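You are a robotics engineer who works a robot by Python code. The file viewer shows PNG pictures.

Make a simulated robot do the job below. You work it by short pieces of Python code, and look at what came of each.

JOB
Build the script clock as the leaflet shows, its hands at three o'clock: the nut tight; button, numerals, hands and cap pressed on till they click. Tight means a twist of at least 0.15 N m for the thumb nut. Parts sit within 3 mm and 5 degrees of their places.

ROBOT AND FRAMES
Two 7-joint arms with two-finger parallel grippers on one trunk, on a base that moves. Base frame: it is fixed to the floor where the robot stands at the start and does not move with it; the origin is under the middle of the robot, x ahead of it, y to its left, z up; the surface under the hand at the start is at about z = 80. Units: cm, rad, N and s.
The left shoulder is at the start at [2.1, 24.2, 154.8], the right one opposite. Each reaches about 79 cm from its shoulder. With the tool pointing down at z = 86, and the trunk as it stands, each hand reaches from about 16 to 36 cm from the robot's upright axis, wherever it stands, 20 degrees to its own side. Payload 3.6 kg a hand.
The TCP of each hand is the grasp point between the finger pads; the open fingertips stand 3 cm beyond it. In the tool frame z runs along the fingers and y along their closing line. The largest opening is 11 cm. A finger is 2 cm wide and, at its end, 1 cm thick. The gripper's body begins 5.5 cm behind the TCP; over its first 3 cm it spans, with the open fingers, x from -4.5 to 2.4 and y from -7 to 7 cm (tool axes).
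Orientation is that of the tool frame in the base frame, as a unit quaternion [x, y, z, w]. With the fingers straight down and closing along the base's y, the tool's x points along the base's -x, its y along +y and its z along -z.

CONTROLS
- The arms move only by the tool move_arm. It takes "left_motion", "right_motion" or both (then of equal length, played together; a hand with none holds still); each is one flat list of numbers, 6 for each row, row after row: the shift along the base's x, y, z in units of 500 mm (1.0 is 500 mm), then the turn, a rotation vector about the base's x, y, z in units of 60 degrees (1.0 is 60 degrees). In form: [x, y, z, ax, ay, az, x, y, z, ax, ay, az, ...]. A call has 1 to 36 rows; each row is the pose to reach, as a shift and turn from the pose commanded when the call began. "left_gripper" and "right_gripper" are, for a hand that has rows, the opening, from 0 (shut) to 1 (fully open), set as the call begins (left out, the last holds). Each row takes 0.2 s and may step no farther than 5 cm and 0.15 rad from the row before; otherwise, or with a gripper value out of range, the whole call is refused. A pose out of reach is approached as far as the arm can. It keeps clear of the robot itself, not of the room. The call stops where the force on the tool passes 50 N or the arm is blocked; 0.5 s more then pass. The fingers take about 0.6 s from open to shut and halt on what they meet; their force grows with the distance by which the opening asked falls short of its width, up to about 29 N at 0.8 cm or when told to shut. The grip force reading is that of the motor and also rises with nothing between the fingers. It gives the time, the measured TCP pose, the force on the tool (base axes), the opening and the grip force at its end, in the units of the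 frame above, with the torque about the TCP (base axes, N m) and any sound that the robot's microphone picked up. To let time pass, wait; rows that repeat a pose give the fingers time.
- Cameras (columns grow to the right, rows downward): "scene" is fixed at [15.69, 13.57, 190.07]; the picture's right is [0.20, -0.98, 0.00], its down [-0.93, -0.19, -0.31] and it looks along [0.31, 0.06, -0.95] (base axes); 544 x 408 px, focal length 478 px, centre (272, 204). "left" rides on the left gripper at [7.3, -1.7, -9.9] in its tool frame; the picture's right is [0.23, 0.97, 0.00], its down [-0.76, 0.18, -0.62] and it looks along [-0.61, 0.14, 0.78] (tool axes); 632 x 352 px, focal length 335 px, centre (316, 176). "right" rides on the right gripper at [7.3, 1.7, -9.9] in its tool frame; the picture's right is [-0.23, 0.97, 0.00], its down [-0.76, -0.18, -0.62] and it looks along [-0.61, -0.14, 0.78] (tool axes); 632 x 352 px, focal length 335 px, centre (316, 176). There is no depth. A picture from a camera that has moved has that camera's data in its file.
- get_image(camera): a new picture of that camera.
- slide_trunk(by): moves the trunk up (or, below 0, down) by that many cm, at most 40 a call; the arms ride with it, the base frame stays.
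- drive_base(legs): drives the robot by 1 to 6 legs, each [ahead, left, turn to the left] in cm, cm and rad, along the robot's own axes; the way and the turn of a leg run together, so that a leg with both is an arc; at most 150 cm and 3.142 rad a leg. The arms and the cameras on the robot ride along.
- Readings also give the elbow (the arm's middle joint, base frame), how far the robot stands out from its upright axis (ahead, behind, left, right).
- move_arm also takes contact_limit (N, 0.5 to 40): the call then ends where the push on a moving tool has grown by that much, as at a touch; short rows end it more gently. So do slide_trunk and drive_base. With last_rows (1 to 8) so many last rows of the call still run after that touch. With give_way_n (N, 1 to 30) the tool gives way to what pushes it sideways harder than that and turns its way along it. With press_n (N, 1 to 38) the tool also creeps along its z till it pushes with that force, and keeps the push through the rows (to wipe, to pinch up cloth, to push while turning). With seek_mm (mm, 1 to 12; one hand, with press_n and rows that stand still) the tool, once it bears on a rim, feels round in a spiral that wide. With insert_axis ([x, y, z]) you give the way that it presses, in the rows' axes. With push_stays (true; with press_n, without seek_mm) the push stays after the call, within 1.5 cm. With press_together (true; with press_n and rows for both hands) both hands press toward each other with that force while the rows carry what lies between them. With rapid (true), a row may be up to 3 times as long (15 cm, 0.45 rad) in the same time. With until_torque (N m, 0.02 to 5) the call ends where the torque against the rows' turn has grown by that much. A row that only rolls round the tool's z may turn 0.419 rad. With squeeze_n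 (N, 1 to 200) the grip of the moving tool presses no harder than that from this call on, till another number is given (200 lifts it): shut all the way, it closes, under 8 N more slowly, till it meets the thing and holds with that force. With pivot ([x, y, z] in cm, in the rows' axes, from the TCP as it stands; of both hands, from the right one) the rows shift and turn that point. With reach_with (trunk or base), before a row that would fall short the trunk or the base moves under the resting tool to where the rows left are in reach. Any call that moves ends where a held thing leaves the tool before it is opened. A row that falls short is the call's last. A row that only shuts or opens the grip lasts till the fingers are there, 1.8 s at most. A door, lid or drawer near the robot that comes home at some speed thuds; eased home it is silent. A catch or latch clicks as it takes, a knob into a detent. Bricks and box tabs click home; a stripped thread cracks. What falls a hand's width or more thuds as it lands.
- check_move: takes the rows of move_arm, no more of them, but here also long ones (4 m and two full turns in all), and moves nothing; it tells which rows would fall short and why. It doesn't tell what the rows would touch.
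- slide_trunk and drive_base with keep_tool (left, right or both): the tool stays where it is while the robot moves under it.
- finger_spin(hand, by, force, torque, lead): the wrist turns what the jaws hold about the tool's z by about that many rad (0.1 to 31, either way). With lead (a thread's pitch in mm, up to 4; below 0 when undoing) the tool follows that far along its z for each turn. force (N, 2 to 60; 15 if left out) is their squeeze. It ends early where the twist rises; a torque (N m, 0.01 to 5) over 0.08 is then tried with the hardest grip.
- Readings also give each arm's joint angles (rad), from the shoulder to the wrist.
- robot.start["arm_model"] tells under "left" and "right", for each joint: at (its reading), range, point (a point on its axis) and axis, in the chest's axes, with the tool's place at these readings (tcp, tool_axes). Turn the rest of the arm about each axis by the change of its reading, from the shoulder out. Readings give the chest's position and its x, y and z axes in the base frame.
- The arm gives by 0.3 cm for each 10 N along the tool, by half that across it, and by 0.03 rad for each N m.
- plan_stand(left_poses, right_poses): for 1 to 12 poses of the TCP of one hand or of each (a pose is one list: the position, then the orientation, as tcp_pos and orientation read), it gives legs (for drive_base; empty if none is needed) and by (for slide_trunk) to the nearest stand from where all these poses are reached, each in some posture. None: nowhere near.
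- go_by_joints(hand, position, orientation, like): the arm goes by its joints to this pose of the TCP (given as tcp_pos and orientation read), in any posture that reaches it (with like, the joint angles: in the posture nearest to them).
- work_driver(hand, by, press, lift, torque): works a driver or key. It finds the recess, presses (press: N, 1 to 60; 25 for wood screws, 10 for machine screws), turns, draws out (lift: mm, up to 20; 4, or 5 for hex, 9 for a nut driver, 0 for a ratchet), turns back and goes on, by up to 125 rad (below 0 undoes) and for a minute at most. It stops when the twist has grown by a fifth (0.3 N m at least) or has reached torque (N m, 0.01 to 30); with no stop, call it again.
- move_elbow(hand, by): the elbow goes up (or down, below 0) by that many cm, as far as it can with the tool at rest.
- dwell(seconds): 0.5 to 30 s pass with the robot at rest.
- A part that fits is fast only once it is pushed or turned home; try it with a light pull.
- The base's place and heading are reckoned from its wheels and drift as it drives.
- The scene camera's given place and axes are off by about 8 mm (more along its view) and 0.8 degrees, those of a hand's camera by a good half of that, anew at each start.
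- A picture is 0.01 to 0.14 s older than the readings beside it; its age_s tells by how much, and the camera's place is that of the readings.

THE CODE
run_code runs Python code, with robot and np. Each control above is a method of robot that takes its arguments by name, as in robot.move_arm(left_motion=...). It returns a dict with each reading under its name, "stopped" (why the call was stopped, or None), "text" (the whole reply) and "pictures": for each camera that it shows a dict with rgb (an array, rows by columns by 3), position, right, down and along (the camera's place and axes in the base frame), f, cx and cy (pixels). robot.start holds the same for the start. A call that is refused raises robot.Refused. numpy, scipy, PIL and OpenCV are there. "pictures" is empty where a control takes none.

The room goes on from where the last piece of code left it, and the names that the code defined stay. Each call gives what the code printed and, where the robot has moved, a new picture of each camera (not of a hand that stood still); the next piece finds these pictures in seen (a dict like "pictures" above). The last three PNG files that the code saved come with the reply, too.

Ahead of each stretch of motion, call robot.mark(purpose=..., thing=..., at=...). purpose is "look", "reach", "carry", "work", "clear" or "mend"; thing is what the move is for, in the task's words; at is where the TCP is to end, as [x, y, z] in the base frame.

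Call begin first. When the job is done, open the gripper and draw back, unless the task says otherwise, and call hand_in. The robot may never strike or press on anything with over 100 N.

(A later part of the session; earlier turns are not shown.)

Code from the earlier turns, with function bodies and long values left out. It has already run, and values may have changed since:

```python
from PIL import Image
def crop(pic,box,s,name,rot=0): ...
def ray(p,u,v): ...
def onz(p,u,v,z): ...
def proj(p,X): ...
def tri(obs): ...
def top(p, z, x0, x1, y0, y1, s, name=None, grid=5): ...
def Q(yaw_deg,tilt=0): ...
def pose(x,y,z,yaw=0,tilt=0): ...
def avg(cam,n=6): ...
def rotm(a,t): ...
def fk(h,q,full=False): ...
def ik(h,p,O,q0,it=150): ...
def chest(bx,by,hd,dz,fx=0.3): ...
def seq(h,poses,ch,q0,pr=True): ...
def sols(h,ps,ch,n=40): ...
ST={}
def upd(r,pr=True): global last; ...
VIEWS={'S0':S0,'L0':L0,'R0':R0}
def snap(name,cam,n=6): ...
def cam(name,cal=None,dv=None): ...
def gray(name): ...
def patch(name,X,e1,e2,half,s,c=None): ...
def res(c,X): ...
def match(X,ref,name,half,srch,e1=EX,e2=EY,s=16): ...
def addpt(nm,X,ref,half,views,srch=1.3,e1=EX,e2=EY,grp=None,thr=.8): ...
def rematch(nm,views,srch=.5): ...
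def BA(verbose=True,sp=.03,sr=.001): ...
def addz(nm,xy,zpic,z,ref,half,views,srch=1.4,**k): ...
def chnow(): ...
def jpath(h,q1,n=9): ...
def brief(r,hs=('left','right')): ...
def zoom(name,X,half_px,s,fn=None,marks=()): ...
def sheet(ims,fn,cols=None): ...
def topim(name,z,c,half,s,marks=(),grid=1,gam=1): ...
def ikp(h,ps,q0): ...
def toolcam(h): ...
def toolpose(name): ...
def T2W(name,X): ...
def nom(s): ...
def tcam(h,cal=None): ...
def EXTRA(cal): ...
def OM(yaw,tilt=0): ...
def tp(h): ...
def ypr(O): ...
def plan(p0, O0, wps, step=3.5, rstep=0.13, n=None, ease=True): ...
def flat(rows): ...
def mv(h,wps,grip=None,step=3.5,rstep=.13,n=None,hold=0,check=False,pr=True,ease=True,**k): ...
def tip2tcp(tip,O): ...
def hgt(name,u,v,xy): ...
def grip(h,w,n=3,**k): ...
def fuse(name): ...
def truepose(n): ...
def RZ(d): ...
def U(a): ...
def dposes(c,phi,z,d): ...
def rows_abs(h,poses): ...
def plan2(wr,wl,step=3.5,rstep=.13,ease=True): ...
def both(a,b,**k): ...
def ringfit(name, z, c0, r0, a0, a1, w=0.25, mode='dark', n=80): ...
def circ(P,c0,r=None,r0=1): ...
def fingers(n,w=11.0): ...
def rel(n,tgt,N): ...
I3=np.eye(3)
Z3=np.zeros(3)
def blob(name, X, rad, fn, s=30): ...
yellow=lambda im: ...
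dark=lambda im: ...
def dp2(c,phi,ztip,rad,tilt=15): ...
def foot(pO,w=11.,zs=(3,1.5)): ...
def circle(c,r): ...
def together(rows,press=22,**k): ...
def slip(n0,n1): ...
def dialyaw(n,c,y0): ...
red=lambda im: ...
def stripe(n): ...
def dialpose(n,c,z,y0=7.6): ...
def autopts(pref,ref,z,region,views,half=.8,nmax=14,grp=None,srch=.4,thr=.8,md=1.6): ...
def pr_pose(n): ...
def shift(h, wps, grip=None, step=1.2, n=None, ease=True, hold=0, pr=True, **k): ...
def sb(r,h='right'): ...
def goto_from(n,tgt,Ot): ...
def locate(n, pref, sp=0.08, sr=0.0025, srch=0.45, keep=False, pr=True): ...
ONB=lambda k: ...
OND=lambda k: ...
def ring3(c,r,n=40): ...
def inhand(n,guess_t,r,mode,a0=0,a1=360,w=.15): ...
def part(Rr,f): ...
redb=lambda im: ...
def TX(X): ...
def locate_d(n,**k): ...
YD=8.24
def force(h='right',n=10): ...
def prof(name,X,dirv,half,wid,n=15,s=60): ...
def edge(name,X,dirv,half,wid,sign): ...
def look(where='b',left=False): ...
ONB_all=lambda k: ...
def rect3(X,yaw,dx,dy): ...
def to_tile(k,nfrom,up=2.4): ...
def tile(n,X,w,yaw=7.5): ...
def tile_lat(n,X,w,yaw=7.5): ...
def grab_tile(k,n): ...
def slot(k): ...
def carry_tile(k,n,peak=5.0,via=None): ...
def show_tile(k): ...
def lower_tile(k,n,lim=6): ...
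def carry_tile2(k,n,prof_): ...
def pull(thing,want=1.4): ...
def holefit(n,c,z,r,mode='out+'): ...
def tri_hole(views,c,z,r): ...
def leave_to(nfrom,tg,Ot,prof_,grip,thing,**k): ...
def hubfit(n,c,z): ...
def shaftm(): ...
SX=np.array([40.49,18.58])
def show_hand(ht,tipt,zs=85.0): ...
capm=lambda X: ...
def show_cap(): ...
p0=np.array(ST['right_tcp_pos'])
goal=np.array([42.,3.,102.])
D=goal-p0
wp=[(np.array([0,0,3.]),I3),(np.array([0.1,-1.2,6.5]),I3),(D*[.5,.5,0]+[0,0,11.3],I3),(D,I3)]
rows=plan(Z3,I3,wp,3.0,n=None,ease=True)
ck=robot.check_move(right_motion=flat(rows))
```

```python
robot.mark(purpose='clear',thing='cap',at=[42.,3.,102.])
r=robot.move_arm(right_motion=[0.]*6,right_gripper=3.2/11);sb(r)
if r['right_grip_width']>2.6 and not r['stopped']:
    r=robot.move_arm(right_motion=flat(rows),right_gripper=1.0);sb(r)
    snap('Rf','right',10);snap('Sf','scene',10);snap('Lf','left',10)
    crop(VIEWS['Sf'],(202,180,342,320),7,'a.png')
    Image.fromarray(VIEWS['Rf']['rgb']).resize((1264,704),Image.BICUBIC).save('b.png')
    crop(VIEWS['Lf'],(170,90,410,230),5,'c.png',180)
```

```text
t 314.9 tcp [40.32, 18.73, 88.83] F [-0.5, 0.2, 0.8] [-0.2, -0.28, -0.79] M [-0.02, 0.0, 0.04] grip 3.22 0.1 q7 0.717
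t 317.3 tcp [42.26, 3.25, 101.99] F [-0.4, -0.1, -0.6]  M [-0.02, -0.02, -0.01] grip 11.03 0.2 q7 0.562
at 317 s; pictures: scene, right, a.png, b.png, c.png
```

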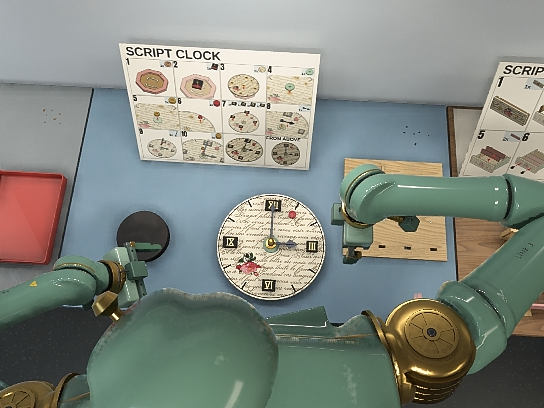

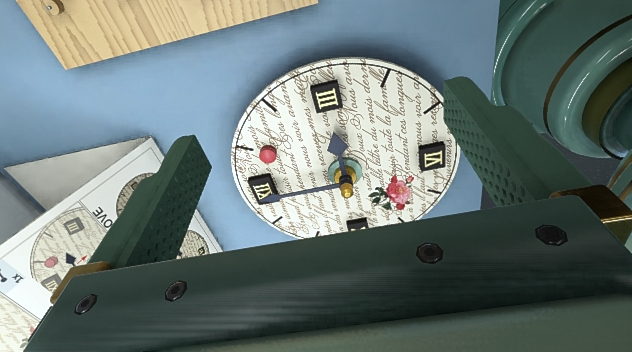

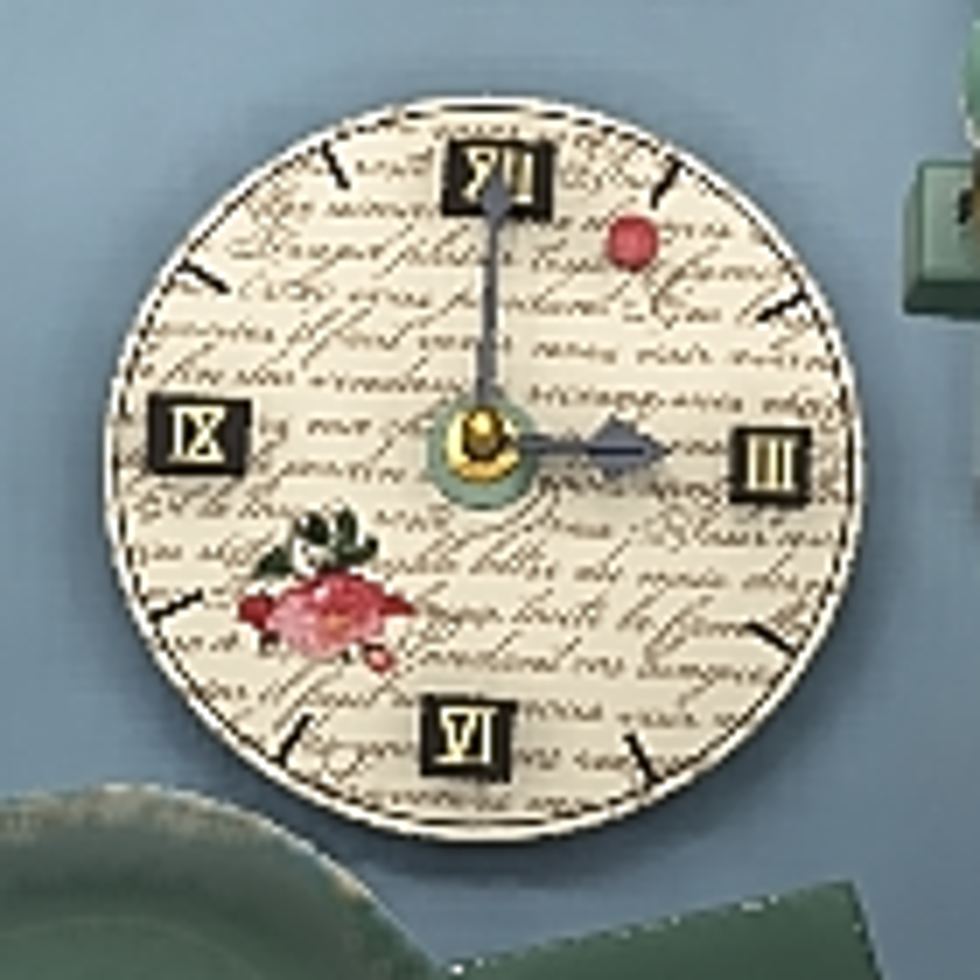

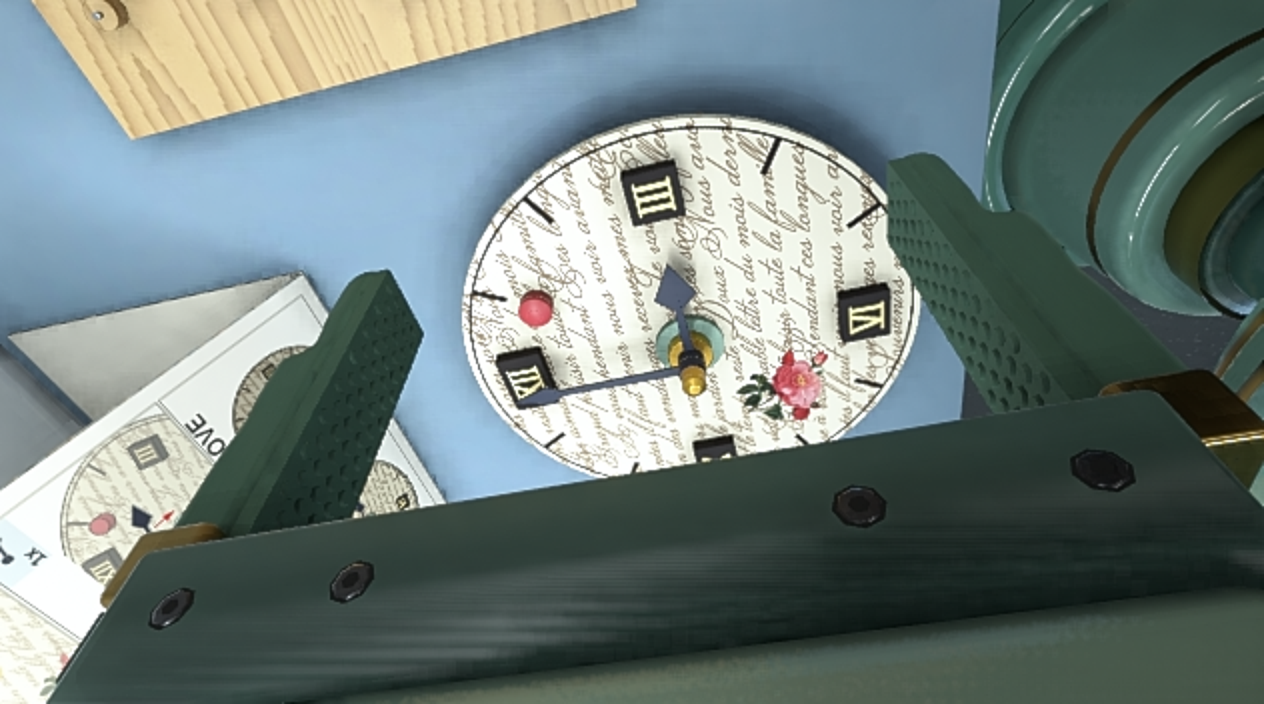

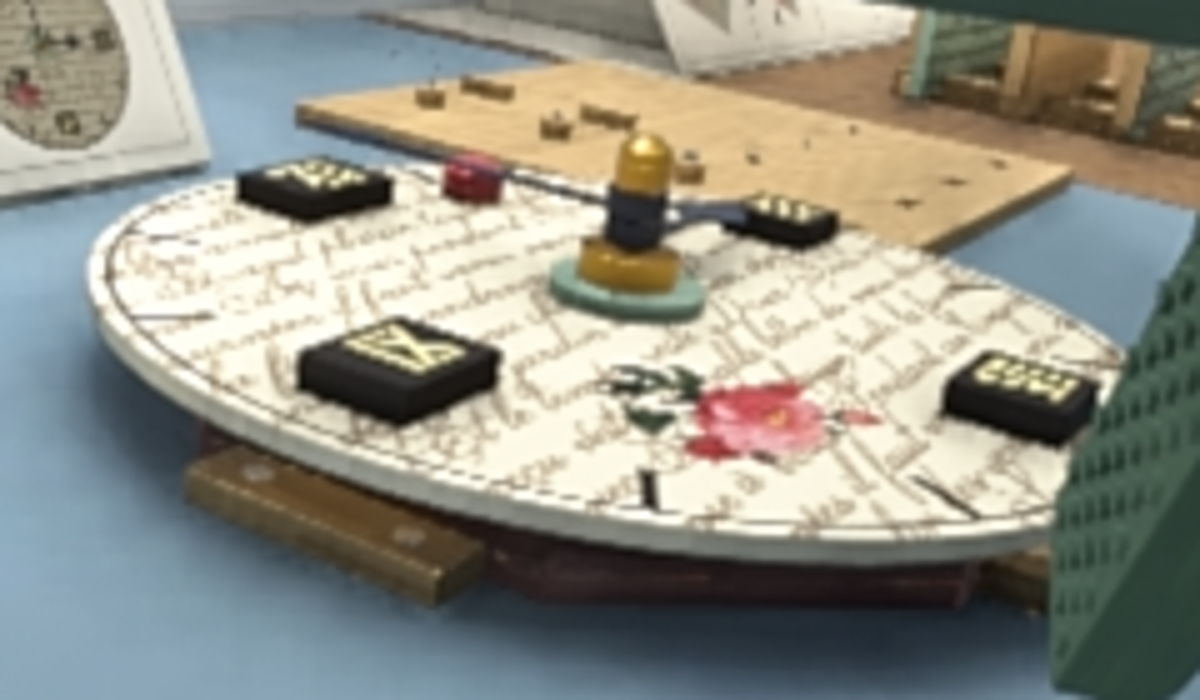

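```python
p,O=locate_d('Rf')
c=cam('Rf')
for nm,uv,z in (('hour tip',(334.7,131.8),84.25),('minute tip',(260.5,200.6),84.9)):
    try: T=np.array(onz(c,*uv,z))
    except TypeError: T=np.array(onz(c,uv,z))
    print(nm,T.round(2),'deg from 12: %.1f'%(YD-np.degrees(np.arctan2(T[1]-SX[1],T[0]-SX[0]))))
u12=np.array([np.cos(np.radians(YD)),np.sin(np.radians(YD)),0]);u3=np.array([u12[1],-u12[0],0])
mk=[[np.array([*SX,84.9]),np.array([*SX,84.9])+u12*9],[np.array([*SX,84.25]),np.array([*SX,84.25])+u3*6]]
zoom('Rf',[*SX+[2,-2],83.5],85,6,fn='a.png',marks=mk)
A=Image.fromarray(robot.start['pictures']['scene']['rgb']).resize((816,612),Image.BICUBIC);B=Image.fromarray(VIEWS['Sf']['rgb']).resize((816,612),Image.BICUBIC)
sheet([A,B],'b.png')
crop(VIEWS['Sf'],(215,100,315,175),11,'c.png')
```

```text
Rf 23 pts, res 0.12 true [ 42.29   3.18 101.93] [97.59  0.15  0.04] given [ 42.18   3.14 101.93]
hour tip [41.31 12.39 84.25] deg from 12: 90.7
minute tip [49.95 19.87 84.9 ] deg from 12: 0.5
at 317 s; pictures: a.png, b.png, c.png
```

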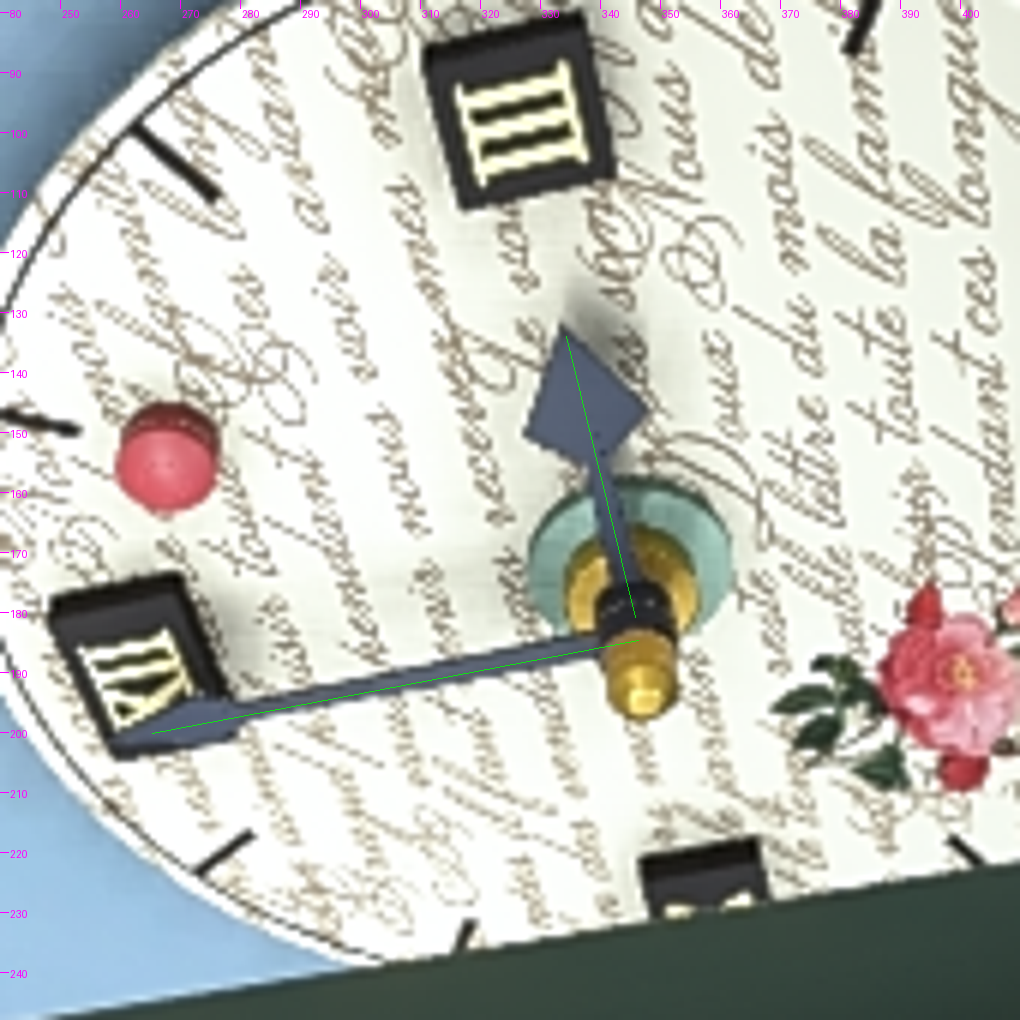

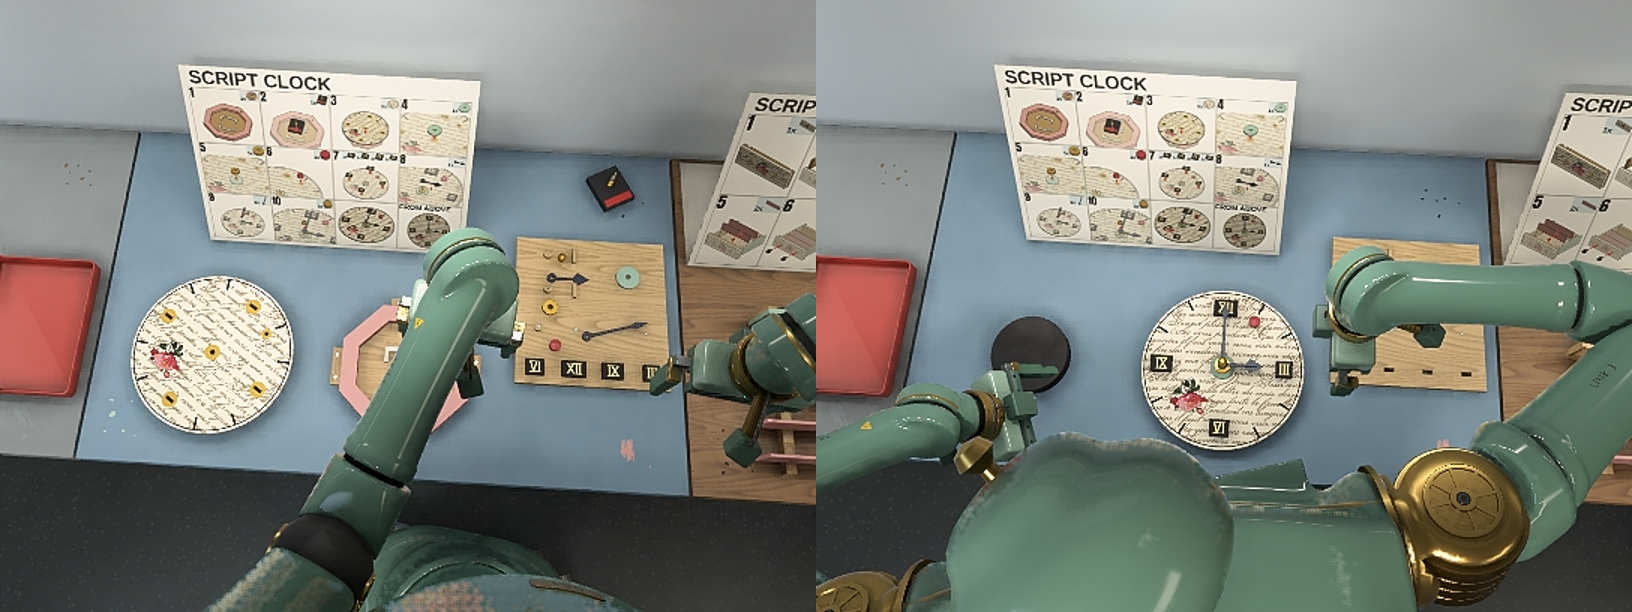

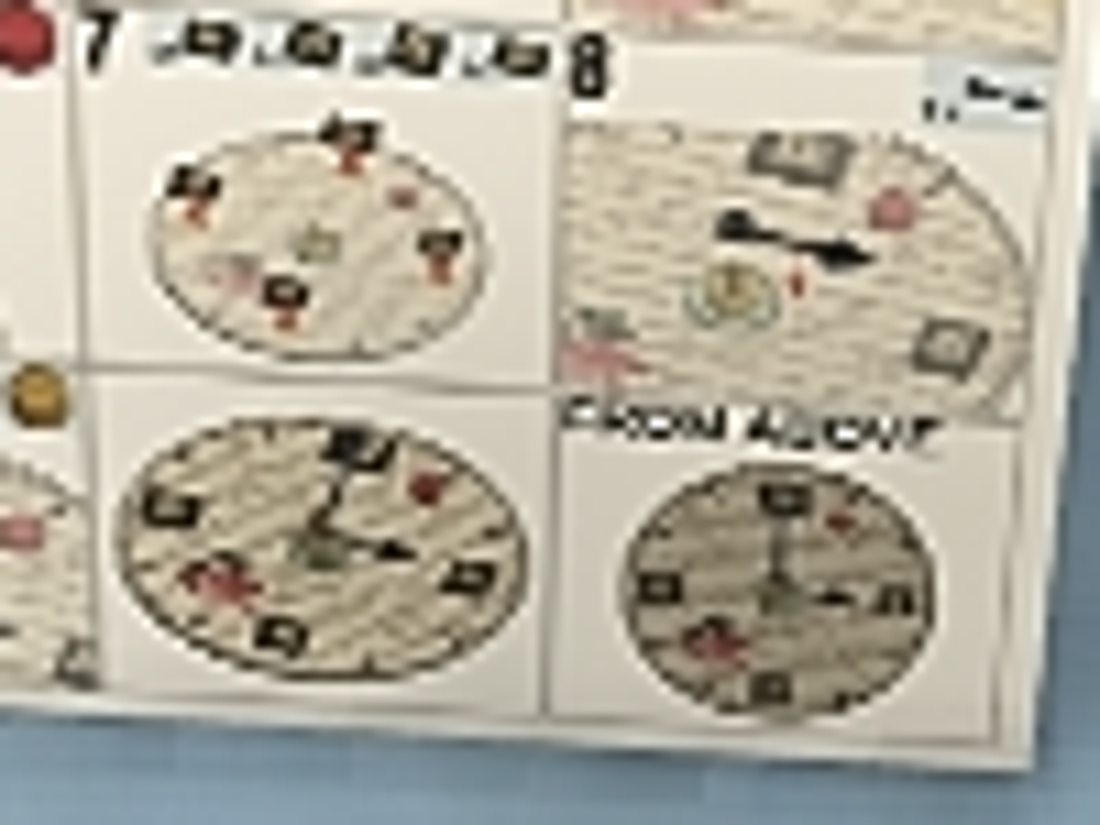

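Request:
hand_in()

```text
Handed in.
```

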